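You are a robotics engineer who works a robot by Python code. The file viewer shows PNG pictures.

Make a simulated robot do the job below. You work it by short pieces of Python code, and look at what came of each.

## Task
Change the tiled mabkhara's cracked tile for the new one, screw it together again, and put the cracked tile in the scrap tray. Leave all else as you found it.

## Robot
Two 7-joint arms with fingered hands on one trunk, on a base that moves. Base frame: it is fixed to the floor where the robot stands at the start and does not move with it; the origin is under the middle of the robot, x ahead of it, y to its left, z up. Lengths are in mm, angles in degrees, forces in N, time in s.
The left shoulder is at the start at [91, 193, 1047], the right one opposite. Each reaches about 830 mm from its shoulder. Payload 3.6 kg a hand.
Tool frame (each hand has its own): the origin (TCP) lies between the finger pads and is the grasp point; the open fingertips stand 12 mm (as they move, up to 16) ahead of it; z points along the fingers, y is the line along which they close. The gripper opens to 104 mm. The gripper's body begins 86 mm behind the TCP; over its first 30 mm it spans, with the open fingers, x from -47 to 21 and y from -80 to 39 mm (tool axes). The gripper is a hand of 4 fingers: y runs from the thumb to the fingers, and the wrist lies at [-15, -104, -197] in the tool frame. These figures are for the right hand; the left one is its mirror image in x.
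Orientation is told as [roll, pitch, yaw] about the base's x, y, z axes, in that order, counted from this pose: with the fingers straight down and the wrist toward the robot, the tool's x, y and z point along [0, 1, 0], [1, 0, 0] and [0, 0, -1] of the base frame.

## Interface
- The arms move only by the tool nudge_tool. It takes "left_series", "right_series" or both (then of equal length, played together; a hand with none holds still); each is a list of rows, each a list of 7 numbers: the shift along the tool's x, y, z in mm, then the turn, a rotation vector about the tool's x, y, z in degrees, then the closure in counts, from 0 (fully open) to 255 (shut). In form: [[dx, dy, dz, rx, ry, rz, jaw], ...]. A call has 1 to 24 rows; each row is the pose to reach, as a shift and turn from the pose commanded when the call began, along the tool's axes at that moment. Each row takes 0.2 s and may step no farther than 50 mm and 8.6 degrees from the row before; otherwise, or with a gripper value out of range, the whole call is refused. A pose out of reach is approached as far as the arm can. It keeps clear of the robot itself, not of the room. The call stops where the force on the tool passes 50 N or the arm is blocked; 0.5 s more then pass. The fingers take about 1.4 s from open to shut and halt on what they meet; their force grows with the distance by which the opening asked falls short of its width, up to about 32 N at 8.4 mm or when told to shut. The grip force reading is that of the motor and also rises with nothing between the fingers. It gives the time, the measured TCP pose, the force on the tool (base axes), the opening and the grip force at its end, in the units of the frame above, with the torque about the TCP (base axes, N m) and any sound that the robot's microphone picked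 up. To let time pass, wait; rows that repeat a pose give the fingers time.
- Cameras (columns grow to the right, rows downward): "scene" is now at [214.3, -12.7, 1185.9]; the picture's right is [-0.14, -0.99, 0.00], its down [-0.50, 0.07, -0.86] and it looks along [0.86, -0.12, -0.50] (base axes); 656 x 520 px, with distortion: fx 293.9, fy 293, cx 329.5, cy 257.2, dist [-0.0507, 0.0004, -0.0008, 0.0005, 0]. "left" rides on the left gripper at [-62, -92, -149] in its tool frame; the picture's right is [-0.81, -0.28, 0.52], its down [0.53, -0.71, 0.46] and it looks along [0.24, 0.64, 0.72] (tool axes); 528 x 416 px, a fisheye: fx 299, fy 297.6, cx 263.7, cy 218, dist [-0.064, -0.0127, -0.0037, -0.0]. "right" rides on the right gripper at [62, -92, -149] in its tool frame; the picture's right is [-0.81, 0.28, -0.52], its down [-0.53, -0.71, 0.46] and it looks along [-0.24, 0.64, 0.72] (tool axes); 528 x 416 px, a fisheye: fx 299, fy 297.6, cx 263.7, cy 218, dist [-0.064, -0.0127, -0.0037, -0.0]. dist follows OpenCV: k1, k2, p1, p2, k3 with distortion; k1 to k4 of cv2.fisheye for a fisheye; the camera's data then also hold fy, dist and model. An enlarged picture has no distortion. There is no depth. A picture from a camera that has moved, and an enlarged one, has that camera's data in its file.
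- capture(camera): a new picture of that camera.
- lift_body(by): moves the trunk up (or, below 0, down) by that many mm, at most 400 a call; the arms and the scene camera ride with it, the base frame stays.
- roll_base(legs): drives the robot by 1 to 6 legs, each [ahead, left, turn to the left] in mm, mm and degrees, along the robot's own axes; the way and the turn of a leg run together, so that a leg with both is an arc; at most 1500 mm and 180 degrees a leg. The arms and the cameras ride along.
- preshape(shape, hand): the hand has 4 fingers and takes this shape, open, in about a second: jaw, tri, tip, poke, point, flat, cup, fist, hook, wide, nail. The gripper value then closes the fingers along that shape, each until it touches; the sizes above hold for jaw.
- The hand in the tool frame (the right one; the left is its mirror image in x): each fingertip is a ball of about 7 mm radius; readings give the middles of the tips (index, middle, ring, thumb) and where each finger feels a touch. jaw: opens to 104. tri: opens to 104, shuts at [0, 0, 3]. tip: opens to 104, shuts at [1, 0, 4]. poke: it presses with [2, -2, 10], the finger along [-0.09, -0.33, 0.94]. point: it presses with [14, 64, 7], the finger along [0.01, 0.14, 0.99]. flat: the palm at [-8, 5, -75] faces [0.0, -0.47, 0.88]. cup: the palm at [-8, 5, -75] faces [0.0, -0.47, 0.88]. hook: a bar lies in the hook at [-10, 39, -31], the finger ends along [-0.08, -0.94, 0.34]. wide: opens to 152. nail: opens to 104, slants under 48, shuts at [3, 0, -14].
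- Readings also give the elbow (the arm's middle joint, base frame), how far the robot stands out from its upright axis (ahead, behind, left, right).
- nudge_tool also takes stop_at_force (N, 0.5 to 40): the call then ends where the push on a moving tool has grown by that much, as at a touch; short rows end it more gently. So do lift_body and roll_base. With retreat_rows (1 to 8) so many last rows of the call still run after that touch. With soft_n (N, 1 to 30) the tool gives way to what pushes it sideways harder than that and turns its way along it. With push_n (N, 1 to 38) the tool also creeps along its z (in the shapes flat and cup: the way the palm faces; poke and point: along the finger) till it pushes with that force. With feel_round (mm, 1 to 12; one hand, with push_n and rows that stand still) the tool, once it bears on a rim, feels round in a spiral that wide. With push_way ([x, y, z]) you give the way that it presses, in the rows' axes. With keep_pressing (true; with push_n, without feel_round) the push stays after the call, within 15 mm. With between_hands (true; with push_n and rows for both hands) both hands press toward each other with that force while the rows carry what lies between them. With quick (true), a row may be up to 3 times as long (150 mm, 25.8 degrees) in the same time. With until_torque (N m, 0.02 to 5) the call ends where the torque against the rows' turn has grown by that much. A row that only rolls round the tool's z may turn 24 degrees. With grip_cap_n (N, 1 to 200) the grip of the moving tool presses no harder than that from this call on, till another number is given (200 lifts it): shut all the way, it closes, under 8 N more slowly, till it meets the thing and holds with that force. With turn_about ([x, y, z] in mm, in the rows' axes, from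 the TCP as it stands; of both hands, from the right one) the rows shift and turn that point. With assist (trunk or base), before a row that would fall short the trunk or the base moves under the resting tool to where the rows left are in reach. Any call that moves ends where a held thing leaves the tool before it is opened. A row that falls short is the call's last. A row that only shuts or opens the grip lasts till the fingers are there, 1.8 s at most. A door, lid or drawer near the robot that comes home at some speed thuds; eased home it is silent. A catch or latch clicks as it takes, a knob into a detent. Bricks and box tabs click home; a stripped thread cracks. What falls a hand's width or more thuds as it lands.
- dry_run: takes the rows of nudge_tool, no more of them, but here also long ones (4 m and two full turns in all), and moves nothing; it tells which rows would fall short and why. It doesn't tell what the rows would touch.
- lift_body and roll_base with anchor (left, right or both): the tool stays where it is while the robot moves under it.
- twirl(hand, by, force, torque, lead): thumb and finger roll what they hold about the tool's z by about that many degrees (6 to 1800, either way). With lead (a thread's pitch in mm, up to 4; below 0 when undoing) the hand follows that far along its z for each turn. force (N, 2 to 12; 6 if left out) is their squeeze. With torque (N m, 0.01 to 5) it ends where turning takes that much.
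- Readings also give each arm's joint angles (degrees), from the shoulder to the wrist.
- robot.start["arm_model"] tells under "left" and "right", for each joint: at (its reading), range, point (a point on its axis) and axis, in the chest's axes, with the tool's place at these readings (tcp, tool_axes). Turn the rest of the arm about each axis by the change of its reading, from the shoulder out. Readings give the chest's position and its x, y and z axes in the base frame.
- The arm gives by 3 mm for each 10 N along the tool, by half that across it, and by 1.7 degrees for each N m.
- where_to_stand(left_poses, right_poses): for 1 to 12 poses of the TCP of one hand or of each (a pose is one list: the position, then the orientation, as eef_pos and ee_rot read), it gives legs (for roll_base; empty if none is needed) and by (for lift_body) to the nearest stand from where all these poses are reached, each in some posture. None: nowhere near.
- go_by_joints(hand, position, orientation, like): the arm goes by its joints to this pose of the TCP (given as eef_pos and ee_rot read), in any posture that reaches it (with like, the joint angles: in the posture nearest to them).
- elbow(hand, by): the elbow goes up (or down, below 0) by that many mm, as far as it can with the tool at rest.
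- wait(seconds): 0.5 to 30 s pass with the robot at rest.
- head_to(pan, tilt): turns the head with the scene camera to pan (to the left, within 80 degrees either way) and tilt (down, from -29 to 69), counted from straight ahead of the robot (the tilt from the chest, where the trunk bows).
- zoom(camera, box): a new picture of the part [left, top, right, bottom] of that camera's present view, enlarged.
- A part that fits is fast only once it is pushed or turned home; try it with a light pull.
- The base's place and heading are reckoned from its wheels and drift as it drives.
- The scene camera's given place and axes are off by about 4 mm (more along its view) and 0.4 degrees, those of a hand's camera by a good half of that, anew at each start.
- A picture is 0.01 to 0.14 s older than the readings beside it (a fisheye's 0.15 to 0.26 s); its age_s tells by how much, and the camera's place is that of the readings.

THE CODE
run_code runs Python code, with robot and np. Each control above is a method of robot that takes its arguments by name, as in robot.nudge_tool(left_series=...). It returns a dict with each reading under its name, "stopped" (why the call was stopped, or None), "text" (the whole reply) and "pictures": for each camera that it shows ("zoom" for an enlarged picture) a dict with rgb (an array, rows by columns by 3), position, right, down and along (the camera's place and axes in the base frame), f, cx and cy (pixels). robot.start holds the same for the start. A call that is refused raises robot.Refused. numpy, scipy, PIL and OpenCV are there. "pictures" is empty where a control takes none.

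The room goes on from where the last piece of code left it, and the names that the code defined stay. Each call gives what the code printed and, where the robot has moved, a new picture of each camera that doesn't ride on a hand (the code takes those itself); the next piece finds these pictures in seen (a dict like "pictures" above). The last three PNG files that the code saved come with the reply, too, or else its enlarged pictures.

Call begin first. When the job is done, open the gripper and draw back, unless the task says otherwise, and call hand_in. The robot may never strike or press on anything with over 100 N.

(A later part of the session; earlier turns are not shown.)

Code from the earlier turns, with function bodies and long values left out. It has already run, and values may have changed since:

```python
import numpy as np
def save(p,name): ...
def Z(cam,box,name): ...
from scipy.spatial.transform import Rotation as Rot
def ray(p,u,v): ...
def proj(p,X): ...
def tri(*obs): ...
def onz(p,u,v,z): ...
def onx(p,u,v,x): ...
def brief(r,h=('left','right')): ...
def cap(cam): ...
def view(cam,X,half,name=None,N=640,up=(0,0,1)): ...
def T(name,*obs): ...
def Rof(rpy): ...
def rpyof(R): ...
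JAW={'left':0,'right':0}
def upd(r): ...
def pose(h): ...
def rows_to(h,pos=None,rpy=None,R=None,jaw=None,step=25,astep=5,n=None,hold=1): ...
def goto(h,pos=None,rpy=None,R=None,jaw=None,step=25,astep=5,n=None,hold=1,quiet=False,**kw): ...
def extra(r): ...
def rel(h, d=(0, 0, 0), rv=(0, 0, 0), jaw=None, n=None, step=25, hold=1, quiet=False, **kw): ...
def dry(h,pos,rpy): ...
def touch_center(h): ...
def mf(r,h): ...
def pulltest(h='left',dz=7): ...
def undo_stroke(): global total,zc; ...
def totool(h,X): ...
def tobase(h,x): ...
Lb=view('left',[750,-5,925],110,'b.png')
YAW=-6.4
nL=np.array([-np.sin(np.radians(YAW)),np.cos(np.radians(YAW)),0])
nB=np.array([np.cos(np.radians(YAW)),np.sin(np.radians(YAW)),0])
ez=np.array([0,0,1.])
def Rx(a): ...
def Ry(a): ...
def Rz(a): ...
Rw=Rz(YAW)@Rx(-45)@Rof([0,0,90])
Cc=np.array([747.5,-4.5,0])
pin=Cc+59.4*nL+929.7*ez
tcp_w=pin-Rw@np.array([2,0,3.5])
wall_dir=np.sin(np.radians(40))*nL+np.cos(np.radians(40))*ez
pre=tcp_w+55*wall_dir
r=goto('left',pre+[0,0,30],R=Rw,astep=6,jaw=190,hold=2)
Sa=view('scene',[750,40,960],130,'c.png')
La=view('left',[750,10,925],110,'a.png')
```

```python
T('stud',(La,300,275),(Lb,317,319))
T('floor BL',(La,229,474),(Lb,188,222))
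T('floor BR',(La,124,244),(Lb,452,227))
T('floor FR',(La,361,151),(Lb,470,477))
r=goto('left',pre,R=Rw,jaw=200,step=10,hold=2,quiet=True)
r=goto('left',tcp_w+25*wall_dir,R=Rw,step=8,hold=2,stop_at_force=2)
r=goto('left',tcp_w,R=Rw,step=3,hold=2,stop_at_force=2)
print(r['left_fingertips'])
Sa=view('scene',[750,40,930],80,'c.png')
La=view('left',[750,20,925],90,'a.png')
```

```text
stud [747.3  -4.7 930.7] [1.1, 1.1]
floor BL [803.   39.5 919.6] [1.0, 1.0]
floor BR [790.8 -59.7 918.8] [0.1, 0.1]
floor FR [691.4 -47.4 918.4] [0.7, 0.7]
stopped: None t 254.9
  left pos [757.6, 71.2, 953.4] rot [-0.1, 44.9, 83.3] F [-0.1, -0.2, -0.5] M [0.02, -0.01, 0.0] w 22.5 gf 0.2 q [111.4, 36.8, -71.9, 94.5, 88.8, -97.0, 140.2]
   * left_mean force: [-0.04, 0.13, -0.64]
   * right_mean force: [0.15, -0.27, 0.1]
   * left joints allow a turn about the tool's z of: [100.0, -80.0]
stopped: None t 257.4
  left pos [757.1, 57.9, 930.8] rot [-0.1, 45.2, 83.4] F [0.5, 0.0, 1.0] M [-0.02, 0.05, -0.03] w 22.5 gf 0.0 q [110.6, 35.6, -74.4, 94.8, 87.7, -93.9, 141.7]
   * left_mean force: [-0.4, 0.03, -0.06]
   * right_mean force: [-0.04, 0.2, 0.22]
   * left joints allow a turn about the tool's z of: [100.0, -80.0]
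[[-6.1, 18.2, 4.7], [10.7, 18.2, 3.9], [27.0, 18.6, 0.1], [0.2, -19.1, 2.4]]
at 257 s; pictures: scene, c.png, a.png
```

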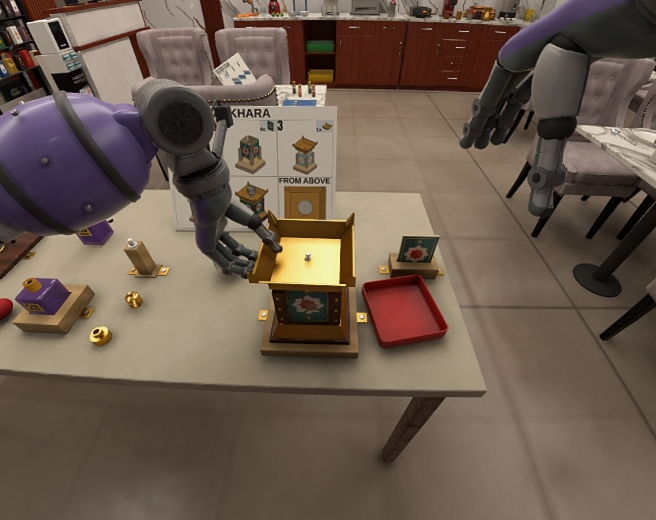

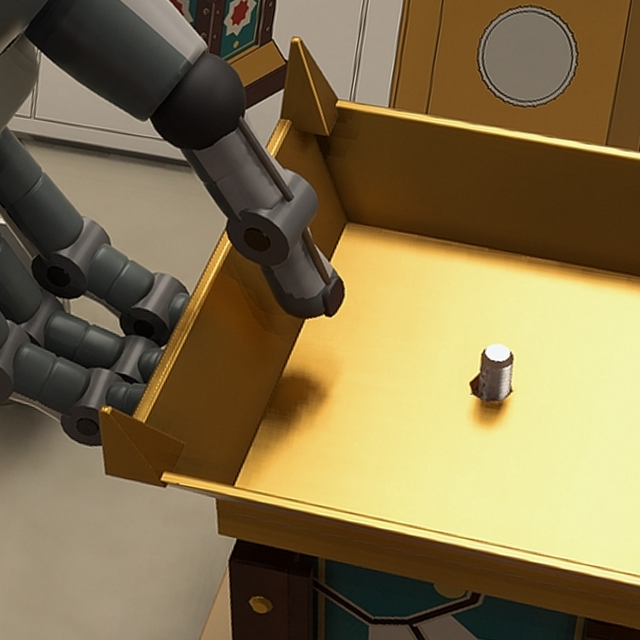

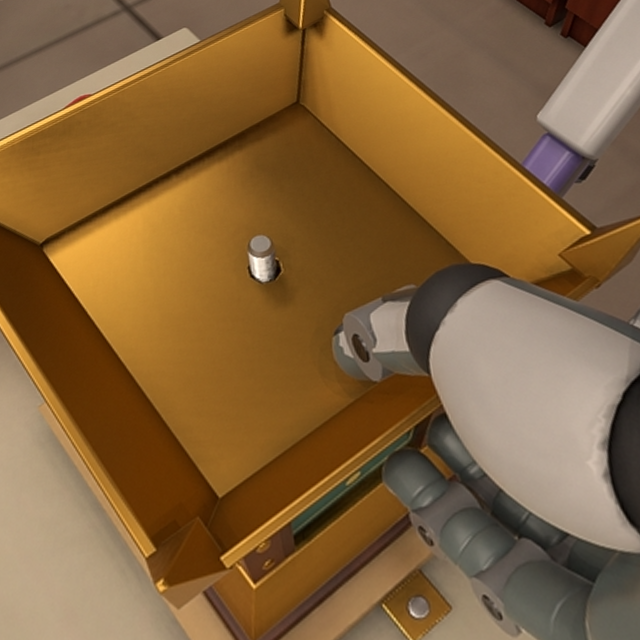

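```python
Lref=La; ref_pose=pose('left')
r=rel('left',jaw=255,n=1,hold=4,grip_cap_n=8)
print(r['left_fingertips'])
r=rel('left',jaw=255,n=1,hold=4,grip_cap_n=22)
print(r['left_fingertips'])
Sa=view('scene',[750,10,930],100,'c.png')
La=view('left',[750,10,925],100,'a.png')
```

```text
stopped: None t 259.4
  left pos [756.9, 57.8, 930.9] rot [-0.3, 45.1, 83.4] F [-0.3, -0.5, -0.3] M [0.02, -0.07, -0.04] w 0.0 gf 7.6 q [110.6, 35.6, -74.4, 94.9, 87.7, -93.8, 141.7]
   * left_mean force: [-0.3, -0.1, 0.29]
   * left_touch: [[-5.8, -0.9, 4.8], [11.5, -2.1, 5.7], [28.3, -2.7, 1.1], [0.1, -4.3, 2.2]]
   * right_mean force: [0.01, -0.08, 0.13]
   * left joints allow a turn about the tool's z of: [100.0, -80.0]
[[-6.6, 4.0, 3.0], [10.3, 3.3, 3.9], [28.3, 1.9, 0.2], [0.5, -10.2, 2.8]]
stopped: None t 260.5
  left pos [756.8, 57.6, 931.0] rot [-0.2, 45.2, 83.4] F [-0.8, -0.8, 0.6] M [0.0, -0.07, -0.08] w 0.0 gf 22.4 q [110.6, 35.6, -74.4, 94.9, 87.7, -93.8, 141.7]
   * left_mean force: [-1.04, -1.01, 0.05]
   * left_touch: [[-6.7, -0.8, 3.2], [11.2, -2.2, 3.6], [27.1, -3.4, 1.0], [-0.6, -4.3, 2.4]]
   * right_mean force: [-0.2, 0.03, 0.08]
   * left joints allow a turn about the tool's z of: [100.0, -80.0]
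[[-6.3, 3.4, 3.0], [11.6, 3.3, 4.4], [27.1, 1.7, 0.1], [0.1, -9.8, 2.5]]
at 261 s; pictures: scene, c.png, a.png
```

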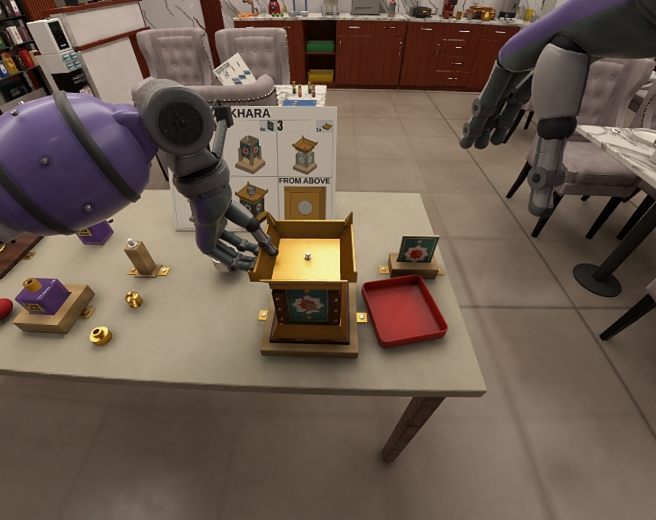

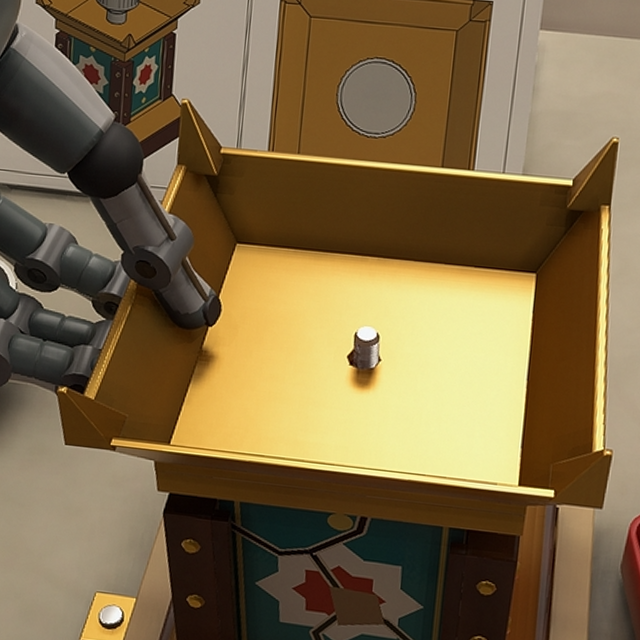

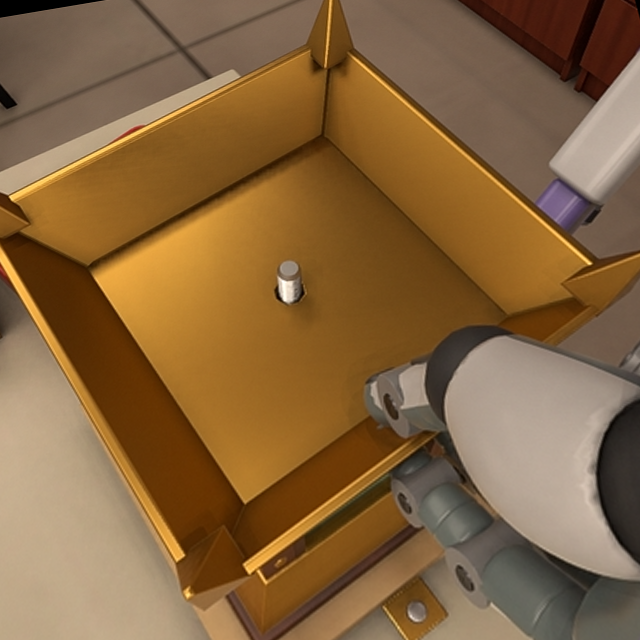

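```python
crown_grasp=pose('left'); Lgrasp=La; Sgrasp=Sa
r=rel('left',d=(0,0,10),n=5,hold=3,stop_at_force=6)
Sa=view('scene',[750,10,930],100,'c.png')
La=view('left',[750,10,935],100,'a.png')
Ra=view('right',[750,10,930],100,'b.png')
```

```text
stopped: None t 262.3
  left pos [756.8, 55.4, 940.8] rot [-0.2, 45.0, 83.4] F [-1.5, -2.1, -3.4] M [0.05, -0.01, -0.1] w 0.0 gf 22.2 q [111.6, 35.3, -73.8, 94.6, 88.4, -94.9, 142.0]
   * left_mean force: [-1.45, -2.58, -1.63]
   * left_touch: [[-7.9, -1.4, 4.3], [10.8, -1.7, 4.2], [27.7, -3.8, -0.9], [-1.2, -5.5, 2.1]]
   * right_mean force: [0.13, 0.06, -0.4]
   * left joints allow a turn about the tool's z of: [100.0, -80.0]
at 262 s; pictures: scene, c.png, a.png, b.png
```

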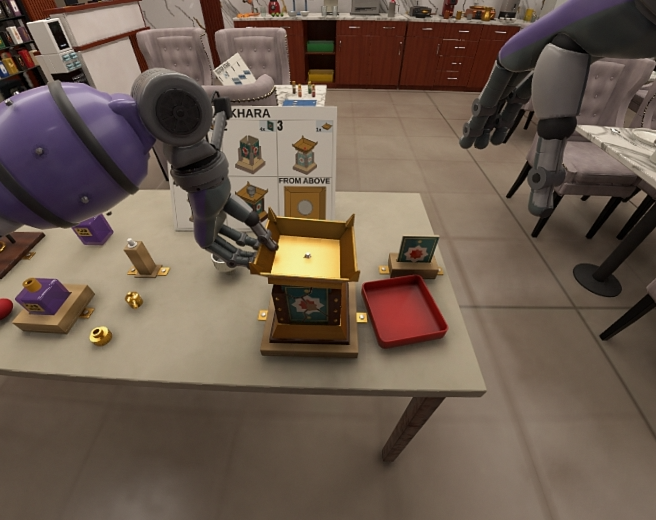

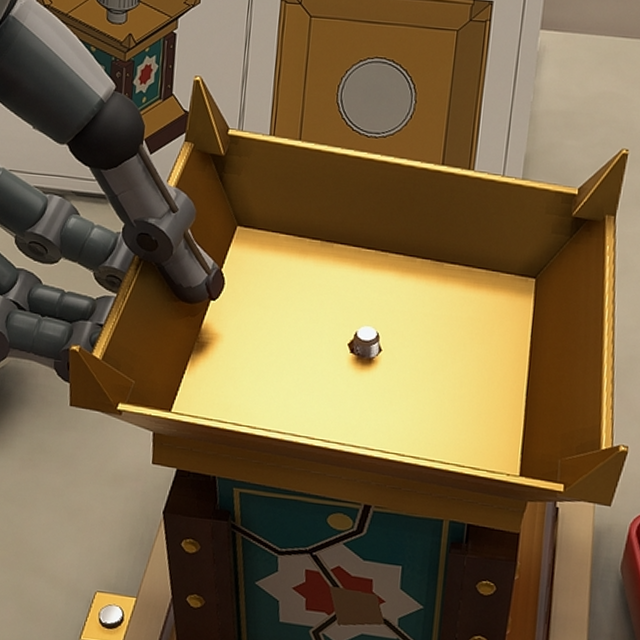

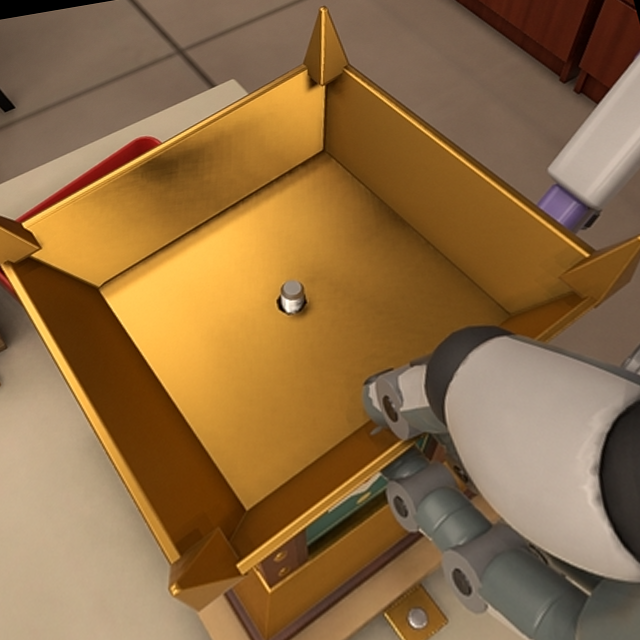

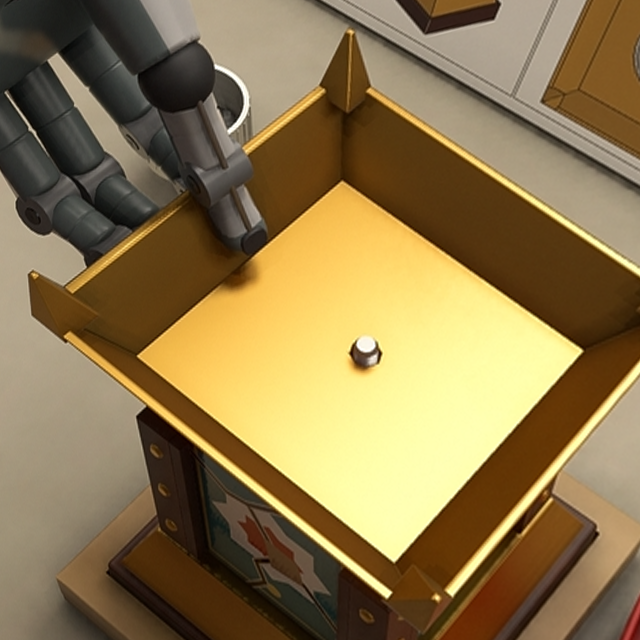

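```python
r=rel('left',d=np.array([-1.5,-2.5,0]),rv=-5*nB,n=4,hold=3,grip_cap_n=30)
r=rel('left',d=(0,-0.5,8),n=4,hold=3,stop_at_force=6)
Sa=view('scene',[750,10,930],100,'c.png')
La=view('left',[750,10,935],100,'a.png')
Ra=view('right',[750,10,930],100,'b.png')
```

```text
stopped: None t 263.9
  left pos [755.3, 56.0, 941.4] rot [-0.1, 50.2, 83.7] F [0.4, 2.3, -2.6] M [0.18, -0.05, -0.07] w 0.0 gf 29.5 q [109.2, 37.3, -71.7, 95.1, 90.4, -91.9, 140.4]
   * left_mean force: [-0.34, 2.21, -2.61]
   * left_touch: [[-5.9, -1.4, 3.3], [10.4, -2.2, 5.2], [26.2, -5.3, 0.0], [-0.1, -5.5, 0.1]]
   * right_mean force: [-0.18, 0.05, 0.1]
   * left joints allow a turn about the tool's z of: [100.0, -80.0]
stopped: None t 265.4
  left pos [753.9, 54.7, 949.4] rot [-0.1, 50.2, 83.6] F [0.1, 0.9, -2.5] M [0.19, -0.03, 0.01] w 0.0 gf 30.0 q [109.9, 37.1, -71.3, 95.1, 90.9, -92.7, 140.7]
   * left_mean force: [0.39, 1.18, -2.71]
   * left_touch: [[-6.0, -0.5, 3.9], [10.6, -2.7, 7.1], [26.8, -4.9, 0.4], [-0.3, -4.9, 0.9]]
   * right_mean force: [-0.13, 0.18, 0.36]
   * left joints allow a turn about the tool's z of: [100.0, -80.0]
at 265 s; pictures: scene, c.png, a.png, b.png
```

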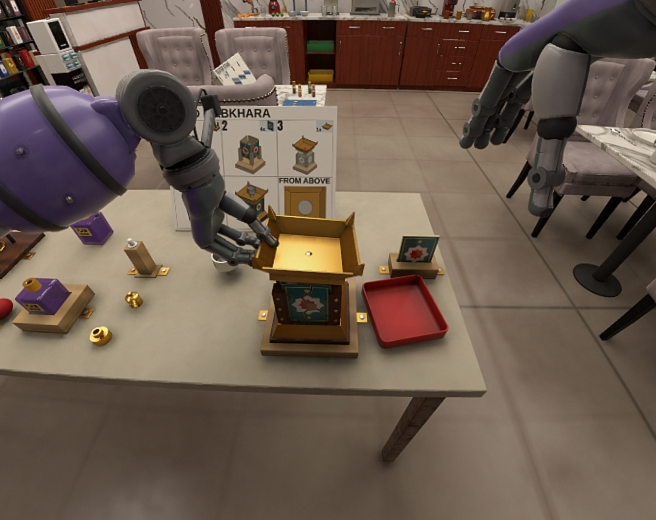

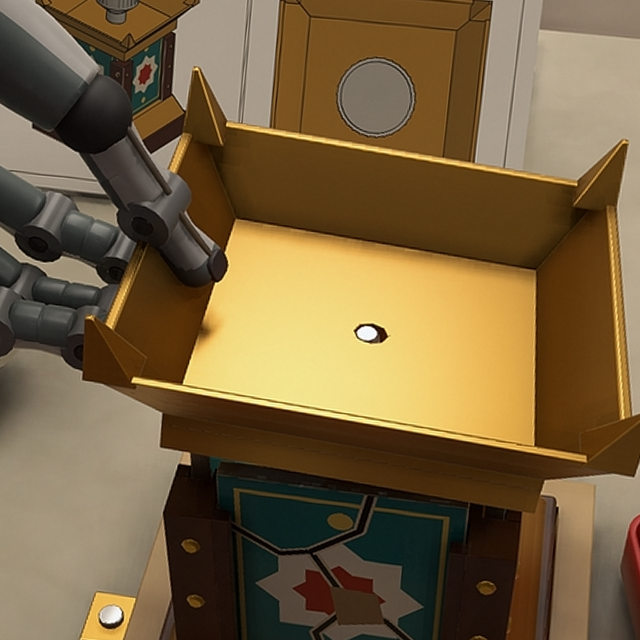

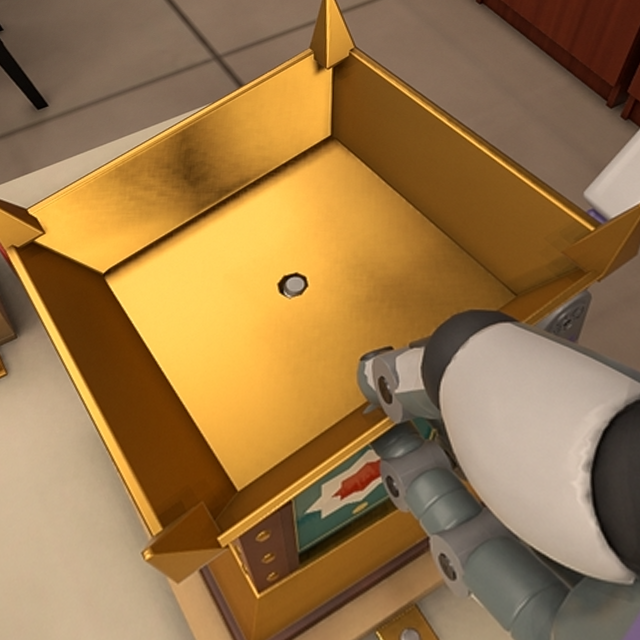

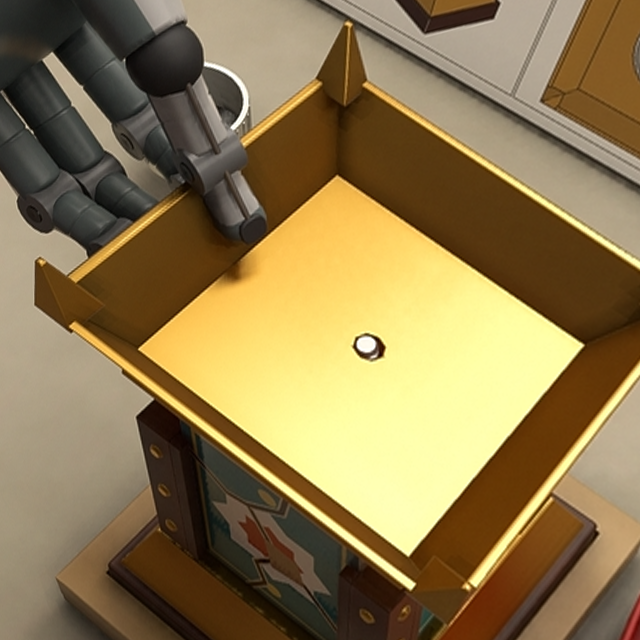

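```python
from scipy.optimize import least_squares
CM={'hole':[0,0,0],'fBL':[50,50,0],'fBR':[50,-50,0],'fFL':[-50,50,0],'fFR':[-50,-50,0],
    'hBL':[71.5,71.5,41],'hBR':[71.5,-71.5,41],'hFL':[-71.5,71.5,41],'hFR':[-71.5,-71.5,41]}
def fit(model,obs,x0):
    def res(x):
        Rm=Rot.from_euler('xyz',x[3:],degrees=True).as_matrix(); out=[]
        for p,d in obs:
            for k,uv in d.items(): out+=list(proj(p,x[:3]+Rm@np.array(model[k],float))-np.array(uv))
        return np.array(out)
    s=least_squares(res,np.array(x0,float)); print('fit',s.x.round(1),'rms',np.sqrt(np.mean(s.fun**2)).round(1)); return s.x
fit(CM,[(Lref,{'hole':(265,268),'fBL':(219,497),'fBR':(45,246),'fFR':(300,103),'hBL':(160,589)})],[748,-4,919,0,0,-6])
fit(CM,[(La,{'hole':(292,286),'fBL':(236,490),'fBR':(105,274),'fFR':(333,138),'fFL':(516,296),'hBL':(146,555)})],[748,-4,930,0,0,-6])
fit(CM,[(Ra,{'hole':(369,347),'fBL':(338,175),'fBR':(585,344),'fFR':(411,557),'fFL':(139,347),'hBL':(349,23),'hFL':(39,259)})],[748,-4,930,0,0,-6])
fit(CM,[(Sa,{'hole':(371,333),'fBL':(236,218),'fBR':(536,269),'hBL':(196,68),'hFL':(88,317),'hBR':(626,142)})],[748,-4,930,0,0,-6])
r=upd(robot.wait(seconds=4)); brief(r,('left',)); extra(r)
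La2=view('left',[750,10,935],100,'a.png')
```

```text
fit [ 7.456e+02 -7.600e+00  9.169e+02  3.000e-01  7.000e-01 -7.400e+00] rms 1.1
fit [746.9  -8.3 930.9   7.2   7.3  -3.4] rms 1.1
fit [749.7  -9.1 930.9   7.1   8.5  -3.3] rms 1.1
fit [739.2  -6.4 936.1   6.3   8.4  -3.9] rms 0.8
stopped: None t 269.4
  left pos [754.0, 54.8, 949.1] rot [-0.1, 50.2, 83.8] F [-0.6, 1.3, -2.3] M [0.13, -0.04, 0.0] w 0.0 gf 30.0 q [109.9, 37.1, -71.3, 95.1, 90.9, -92.6, 140.7]
   * left_mean force: [-0.14, 0.44, -2.29]
   * left_touch: [[-5.9, -0.2, 4.4], [11.0, -1.3, 5.9], [27.5, -5.0, 1.7], [0.0, -5.4, 0.1]]
   * right_mean force: [-0.07, 0.07, 0.04]
at 269 s; pictures: scene, a.png
```

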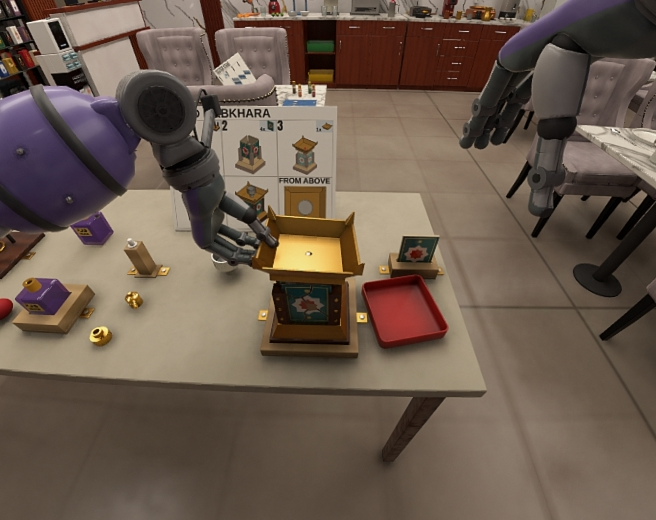

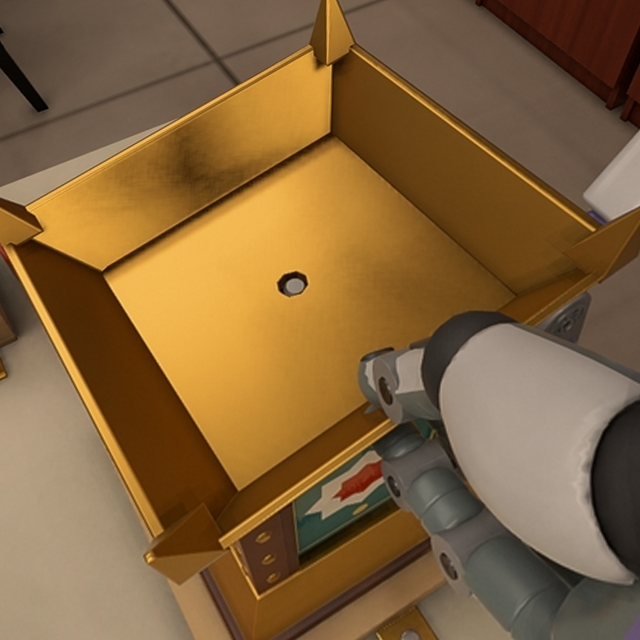

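```python
def move_about(h,pt,d=(0,0,0),rv=(0,0,0),n=4,hold=3,**kw):
    p,Rc=pose(h); Rd=Rot.from_rotvec(np.radians(rv)).as_matrix()
    dd=np.array(pt)+Rd@(p-np.array(pt))+np.array(d)-p
    return rel(h,d=dd,rv=rv,n=n,hold=hold,**kw)
r=move_about('left',[747,-8,931],d=(0,0,3),rv=(-5,-5,-2),n=6,stop_at_force=5)
r=rel('left',d=(0,0,25),n=8,hold=4,stop_at_force=5)
Sa=view('scene',[750,10,950],100,'c.png')
La=view('left',[750,5,960],100,'a.png')
Ra=view('right',[750,10,950],100,'b.png')
```

```text
stopped: None t 271.4
  left pos [754.6, 55.2, 947.1] rot [-9.5, 54.3, 74.4] F [-0.8, 0.6, -2.0] M [0.12, -0.05, 0.01] w 0.0 gf 29.7 q [106.6, 41.1, -69.2, 99.4, 89.2, -86.2, 137.3]
   * left_mean force: [-0.52, 0.16, -2.42]
   * left_touch: [[-6.3, -0.3, 4.0], [11.0, -1.7, 6.0], [27.2, -5.1, 1.4], [-0.1, -4.3, 0.8]]
   * right_mean force: [0.0, 0.22, -0.37]
   * left joints allow a turn about the tool's z of: [90.0, -90.0]
stopped: None t 274.0
  left pos [754.8, 54.8, 973.0] rot [-9.5, 54.3, 74.4] F [0.2, 0.5, -2.4] M [0.13, -0.02, -0.04] w 0.0 gf 29.7 q [108.9, 40.7, -67.7, 99.1, 91.1, -89.0, 138.1]
   * left_mean force: [-0.17, 0.15, -2.26]
   * left_touch: [[-5.5, 0.0, 3.3], [10.0, -1.6, 7.0], [26.8, -6.0, 0.9], [0.5, -5.4, 1.0]]
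   * right_mean force: [0.12, -0.16, -0.22]
   * left joints allow a turn about the tool's z of: [90.0, -80.0]
at 274 s; pictures: scene, c.png, a.png, b.png
```

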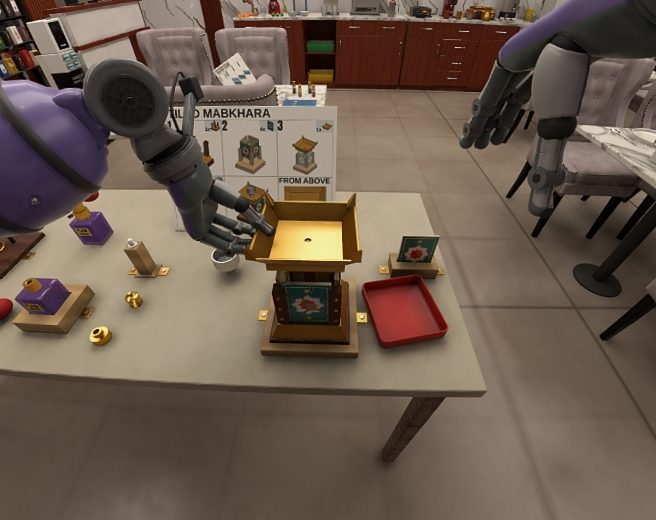

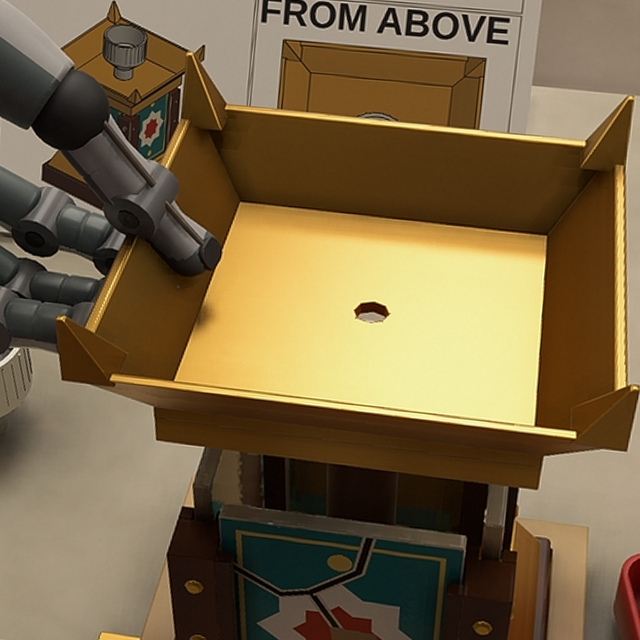

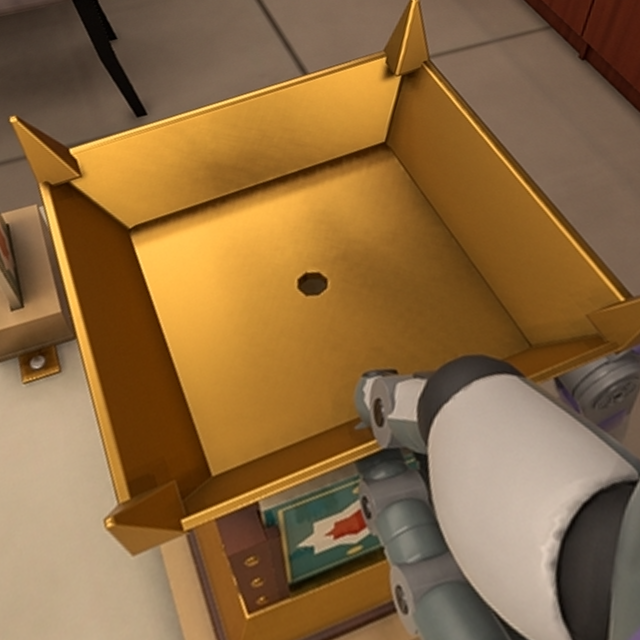

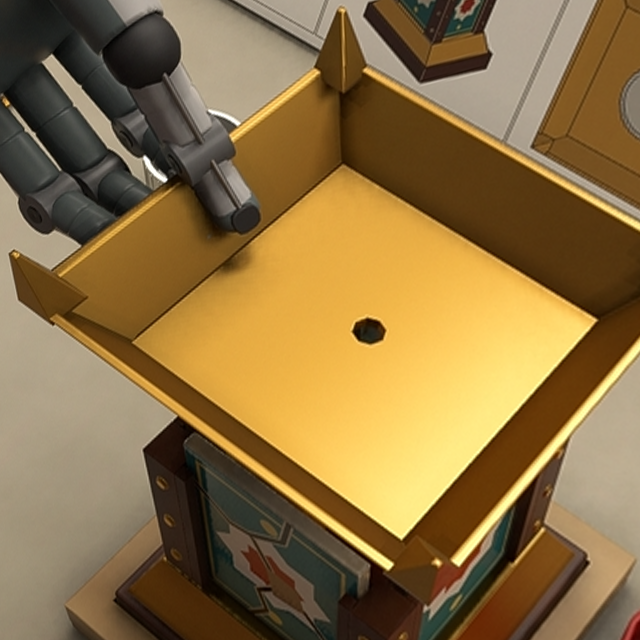

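```python
xc=fit(CM,[(La,{'hole':(313,283),'fBL':(212,476),'fBR':(132,230),'fFR':(388,145),'fFL':(531,345),'hBL':(109,524),'hBR':(15,118)})],[748,-4,960,0,0,-6])
fit(CM,[(Ra,{'hole':(369,330),'fBL':(343,164),'fBR':(597,321),'fFR':(402,538),'fFL':(135,341),'hBL':(342,9),'hFL':(14,253)})],[748,-4,960,0,0,-6])
crown_above=pose('left')
r=rel('left',d=(0,0,10),n=2,hold=0,quiet=True)
r=rel('left',d=(-30,215,0),n=18,hold=1,quiet=True)
r=rel('left',d=(0,0,-30),n=5,hold=3)
Sa=view('scene',[735,-5,880],85,'c.png')
La=view('left',[735,-5,880],85,'a.png')
Ra=view('right',[735,-5,880],85,'b.png')
```

```text
fit [744.2  -9.6 958.6   1.2   3.5  -5.6] rms 1.2
fit [750.3  -8.1 957.7   1.4   3.9  -5.7] rms 0.6
stopped: None t 280.5
  left pos [724.5, 271.5, 951.5] rot [-9.5, 54.3, 74.4] F [0.6, 0.1, -2.6] M [0.17, -0.03, 0.06] w 0.0 gf 29.5 q [102.2, 69.1, -64.2, 96.8, 99.6, -88.6, 108.1]
   * left_mean force: [0.05, -0.12, -2.58]
   * left_touch: [[-5.1, -0.5, 3.8], [10.8, -2.0, 6.9], [26.2, -5.5, 1.4], [1.2, -4.3, 1.2]]
   * right_mean force: [0.0, -0.23, 0.05]
   * left joints allow a turn about the tool's z of: [190.0, -80.0]
at 281 s; pictures: scene, c.png, a.png, b.png
```

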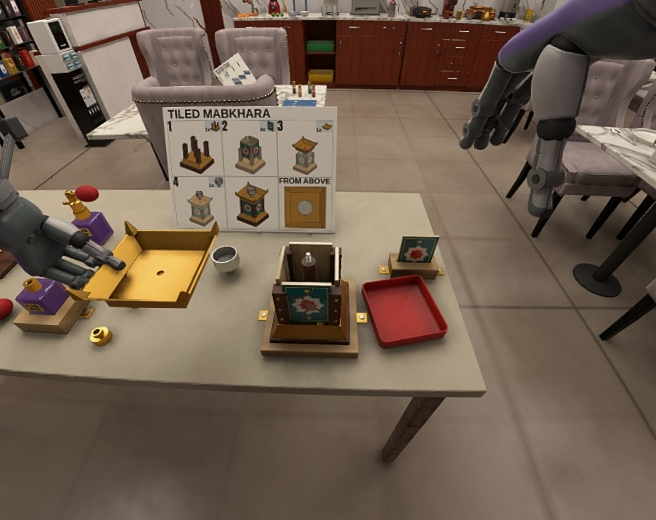

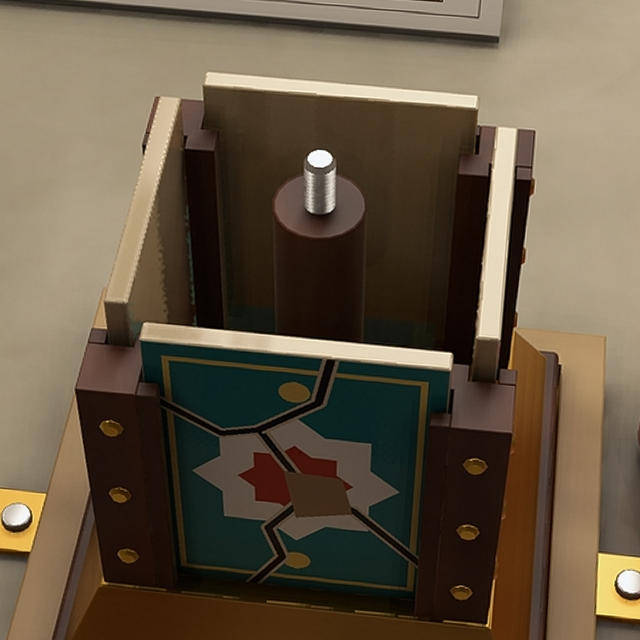

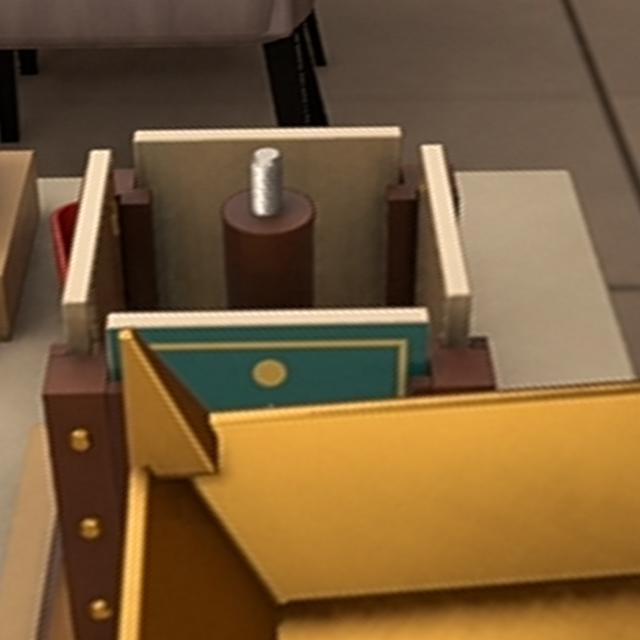

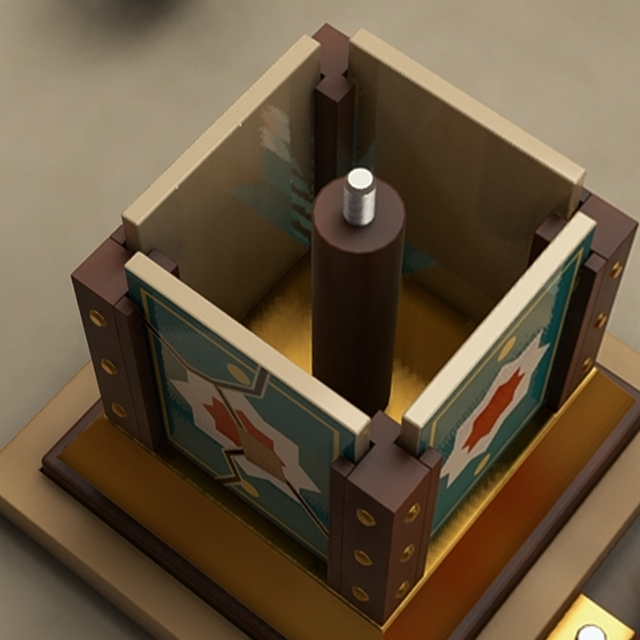

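```python
Ra0,La0,Sa0=Ra,La,Sa
for nm,o in {'front top L':[(Sa,141,337),(La,450,296),(Ra,125,265)],'front top R':[(Sa,452,366),(La,441,146),(Ra,357,434)],'back top R':[(Sa,453,353),(La,421,146),(Ra,371,420)],'stud':[(Sa,320,158),(La,266,154),(Ra,360,179)]}.items():
    if nm=='front top L': o[1]=(La,470,294)
    T(nm,*o); T('   LR',*o[1:])
r=upd(robot.preshape(shape='tri',hand='right')); JAW['right']=0; print(r['right_fingertips'])
r=goto('right',[700,0,985],[0,0,YAW],jaw=205,step=20,hold=4)
print(r['right_fingertips'],r['right_elbow'])
Sa=view('scene',[715,-5,920],85,'c.png')
La=view('left',[715,-5,920],85,'a.png')
Ra=view('right',[715,0,890],75,'b.png')
```

```text
front top L [705.1  36.  911.4] [3.1, 1.2, 2.7]
   LR [705.8  34.8 912.6] [1.3, 1.3]
front top R [697.2 -37.9 910.7] [2.4, 0.9, 2.1]
   LR [698.  -38.  912.1] [1.0, 1.0]
back top R [702.2 -38.6 910.3] [3.0, 1.3, 2.2]
   LR [703.1 -38.9 911.9] [0.7, 0.7]
stud [748.4  -6.2 929.3] [2.3, 0.9, 2.0]
   LR [748.9  -7.  930.2] [0.9, 0.9]
[[8.4, 58.3, 2.6], [-8.8, 59.0, 4.8], [-24.7, -8.2, -51.4], [0.0, -59.7, 1.7]]
stopped: None t 284.8
  right pos [700.1, 1.2, 985.5] rot [0.2, -0.2, -6.5] F [-0.5, -0.2, 1.0] M [0.01, -0.05, -0.04] w 19.0 gf 0.1 q [123.4, 23.3, -84.7, 119.8, 58.9, -101.3, 98.1]
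   * left_mean force: [-0.29, 0.12, -2.25]
   * left_touch: [[-5.9, -0.2, 4.6], [11.8, -1.4, 5.8], [27.0, -5.6, 1.7], [0.6, -5.4, 0.6]]
   * right_mean force: [0.24, -0.01, 0.24]
   * right joints allow a turn about the tool's z of: [120.0, -240.0]
[[7.9, 17.4, 3.5], [-8.8, 16.9, 4.1], [-24.8, -6.5, -56.0], [0.4, -18.5, 2.9]] [597.3, -289.3, 1155.7]
at 285 s; pictures: scene, c.png, a.png, b.png
```

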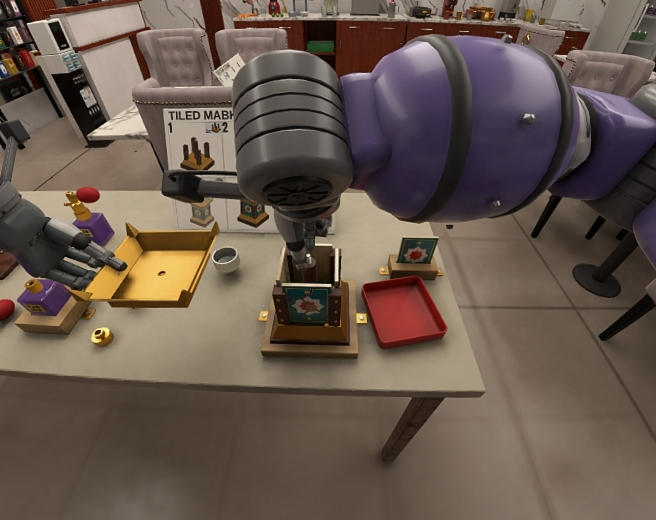

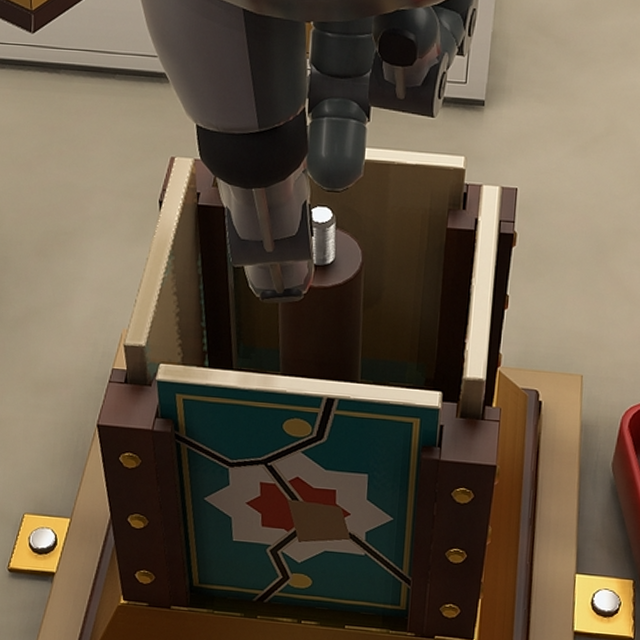

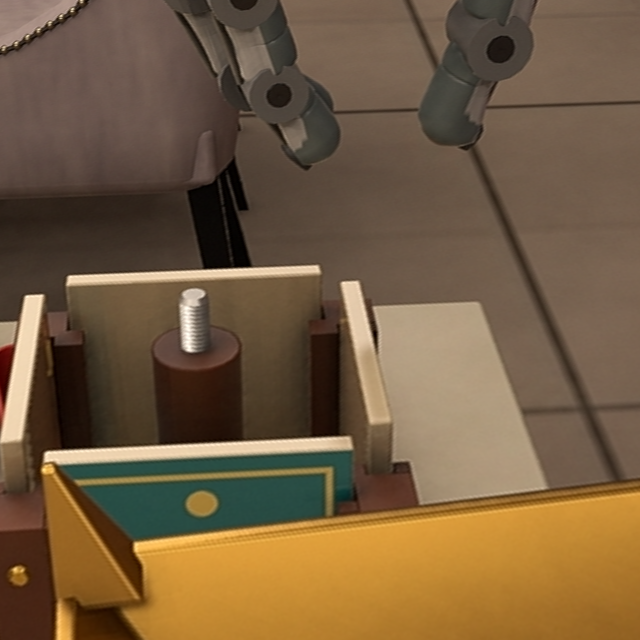

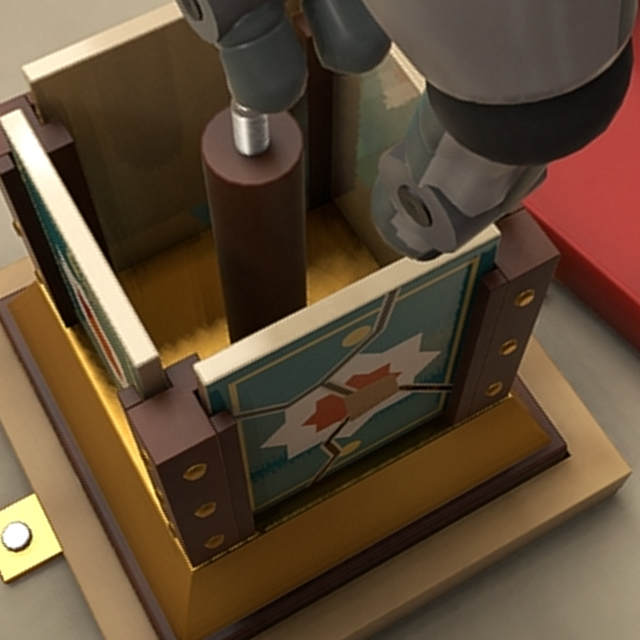

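```python
A=T('front top L',(Ra0,125,265),(Ra,205,386)); B=T('front top R',(Ra0,357,434),(Ra,501,236))
T('back top L',(Ra0,138,252),(Ra,194,364))
print((A+B)/2)
r=goto('right',[703.5,-1.5,935],[0,0,YAW],step=12,hold=2,quiet=True)
r=goto('right',[703.5,-1.5,935],[0,0,YAW],hold=2)
La=view('left',[705,-2,915],50,'a.png')
Ra=view('right',[705,-2,905],60,'b.png')
Sa=view('scene',[705,-2,905],60,'c.png')
```

```text
front top L [707.5  34.8 911.9] [0.1, 0.1]
front top R [699.1 -38.2 911.7] [0.1, 0.1]
back top L [712.4  34.  912.6] [0.5, 0.5]
[703.3  -1.7 911.8]
stopped: None t 287.0
  right pos [703.3, -0.8, 935.4] rot [0.0, -0.1, -6.4] F [0.0, -0.1, 0.3] M [0.04, -0.01, -0.03] w 19.0 gf 0.1 q [117.9, 23.9, -89.1, 120.0, 51.5, -98.3, 99.3]
   * left_mean force: [0.14, -0.03, -2.48]
   * left_touch: [[-5.8, -0.1, 4.1], [11.7, -2.5, 5.9], [27.3, -5.4, 1.2], [0.6, -5.2, 1.1]]
   * right_mean force: [0.14, 0.25, 0.34]
   * right joints allow a turn about the tool's z of: [90.0, -240.0]
at 287 s; pictures: scene, a.png, b.png, c.png
```

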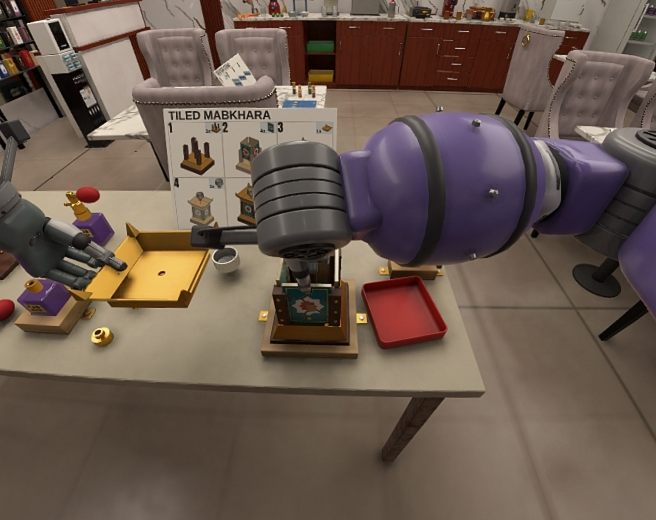

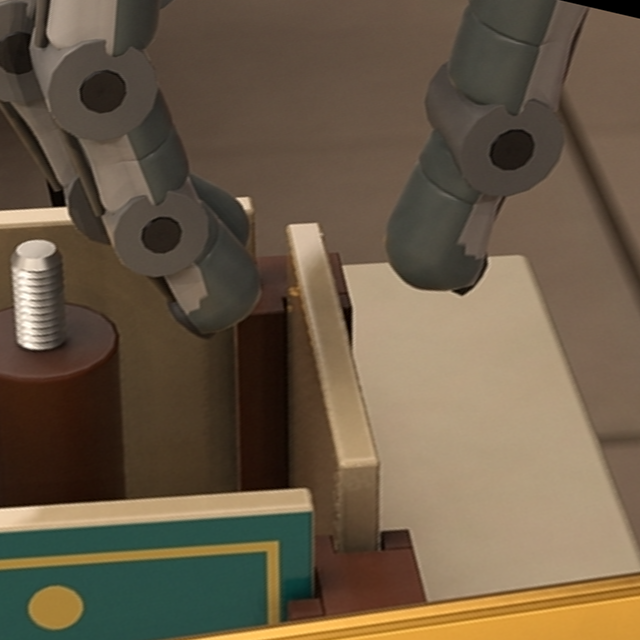

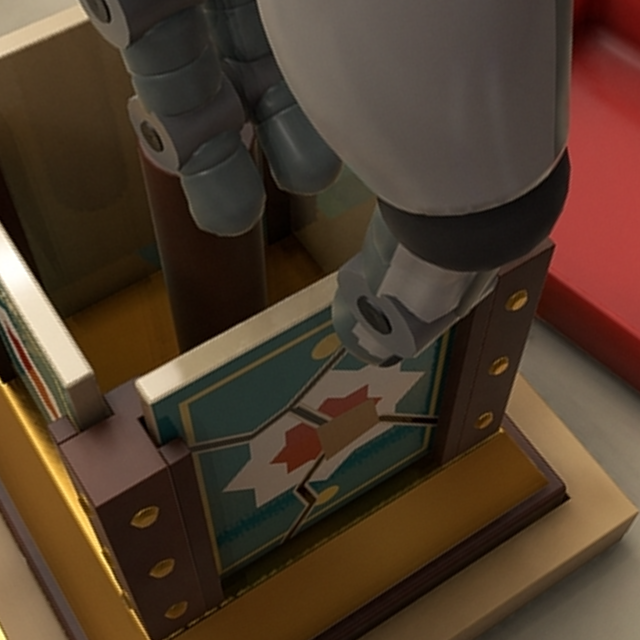

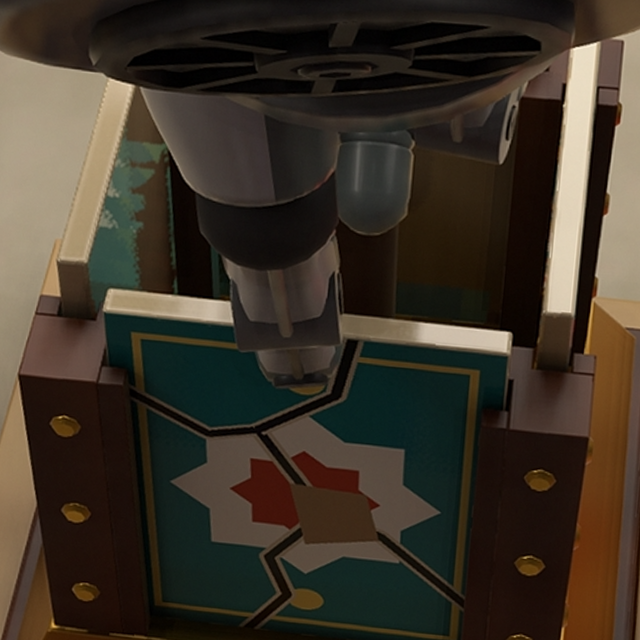

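```python
r=goto('right',[704.5,-1.5,925],[0,0,YAW],jaw=219,n=3,hold=3)
r=rel('right',d=(0,0,-17),n=10,hold=2,stop_at_force=1.5)
print(r['right_fingertips'])
La=view('left',[715,-2,915],50,'a.png')
Ra=view('right',[705,-2,905],60,'b.png')
```

```text
stopped: None t 288.5
  right pos [704.7, -3.8, 925.1] rot [0.0, -0.1, -6.4] F [0.3, -0.2, 1.2] M [0.01, 0.04, 0.02] w 15.4 gf 0.2 q [118.7, 24.2, -90.9, 120.1, 51.2, -96.8, 100.1]
   * left_mean force: [-0.2, -0.06, -2.03]
   * left_touch: [[-5.8, -0.2, 4.5], [11.5, -2.1, 5.8], [26.4, -5.7, 2.2], [0.4, -5.0, 0.8]]
   * right_mean force: [-0.04, 0.19, 0.22]
   * right joints allow a turn about the tool's z of: [90.0, -240.0]
stopped: stopped in row 5 (right hand): the force on the tool changed by as much as was asked; the commanded pose now lies on the row's line, as far along as the tool got t 290.1
  right pos [704.0, -2.9, 919.0] rot [0.0, -0.1, -6.4] F [-1.0, 0.8, 0.3] M [0.0, 0.01, -0.01] w 14.8 gf 0.1 q [118.0, 24.0, -91.3, 119.9, 50.4, -96.7, 100.4]
   * left_touch: [[-5.8, -0.2, 4.2], [12.0, -2.5, 5.9], [26.4, -6.0, 2.4], [1.2, -5.5, 1.3]]
   * right_touch: [-, [-6.1, 33.4, 0.6], -, -]
   * right joints allow a turn about the tool's z of: [110.0, -240.0]
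   * stopped in row 5 (right hand): the force on the tool changed by as much as was asked; the commanded pose now lies on the row's line, as far along as the tool got
[[9.2, 14.1, 4.0], [-9.5, 13.4, 3.9], [-24.9, -6.8, -54.8], [0.3, -15.2, 3.3]]
at 290 s; pictures: scene, a.png, b.png
```

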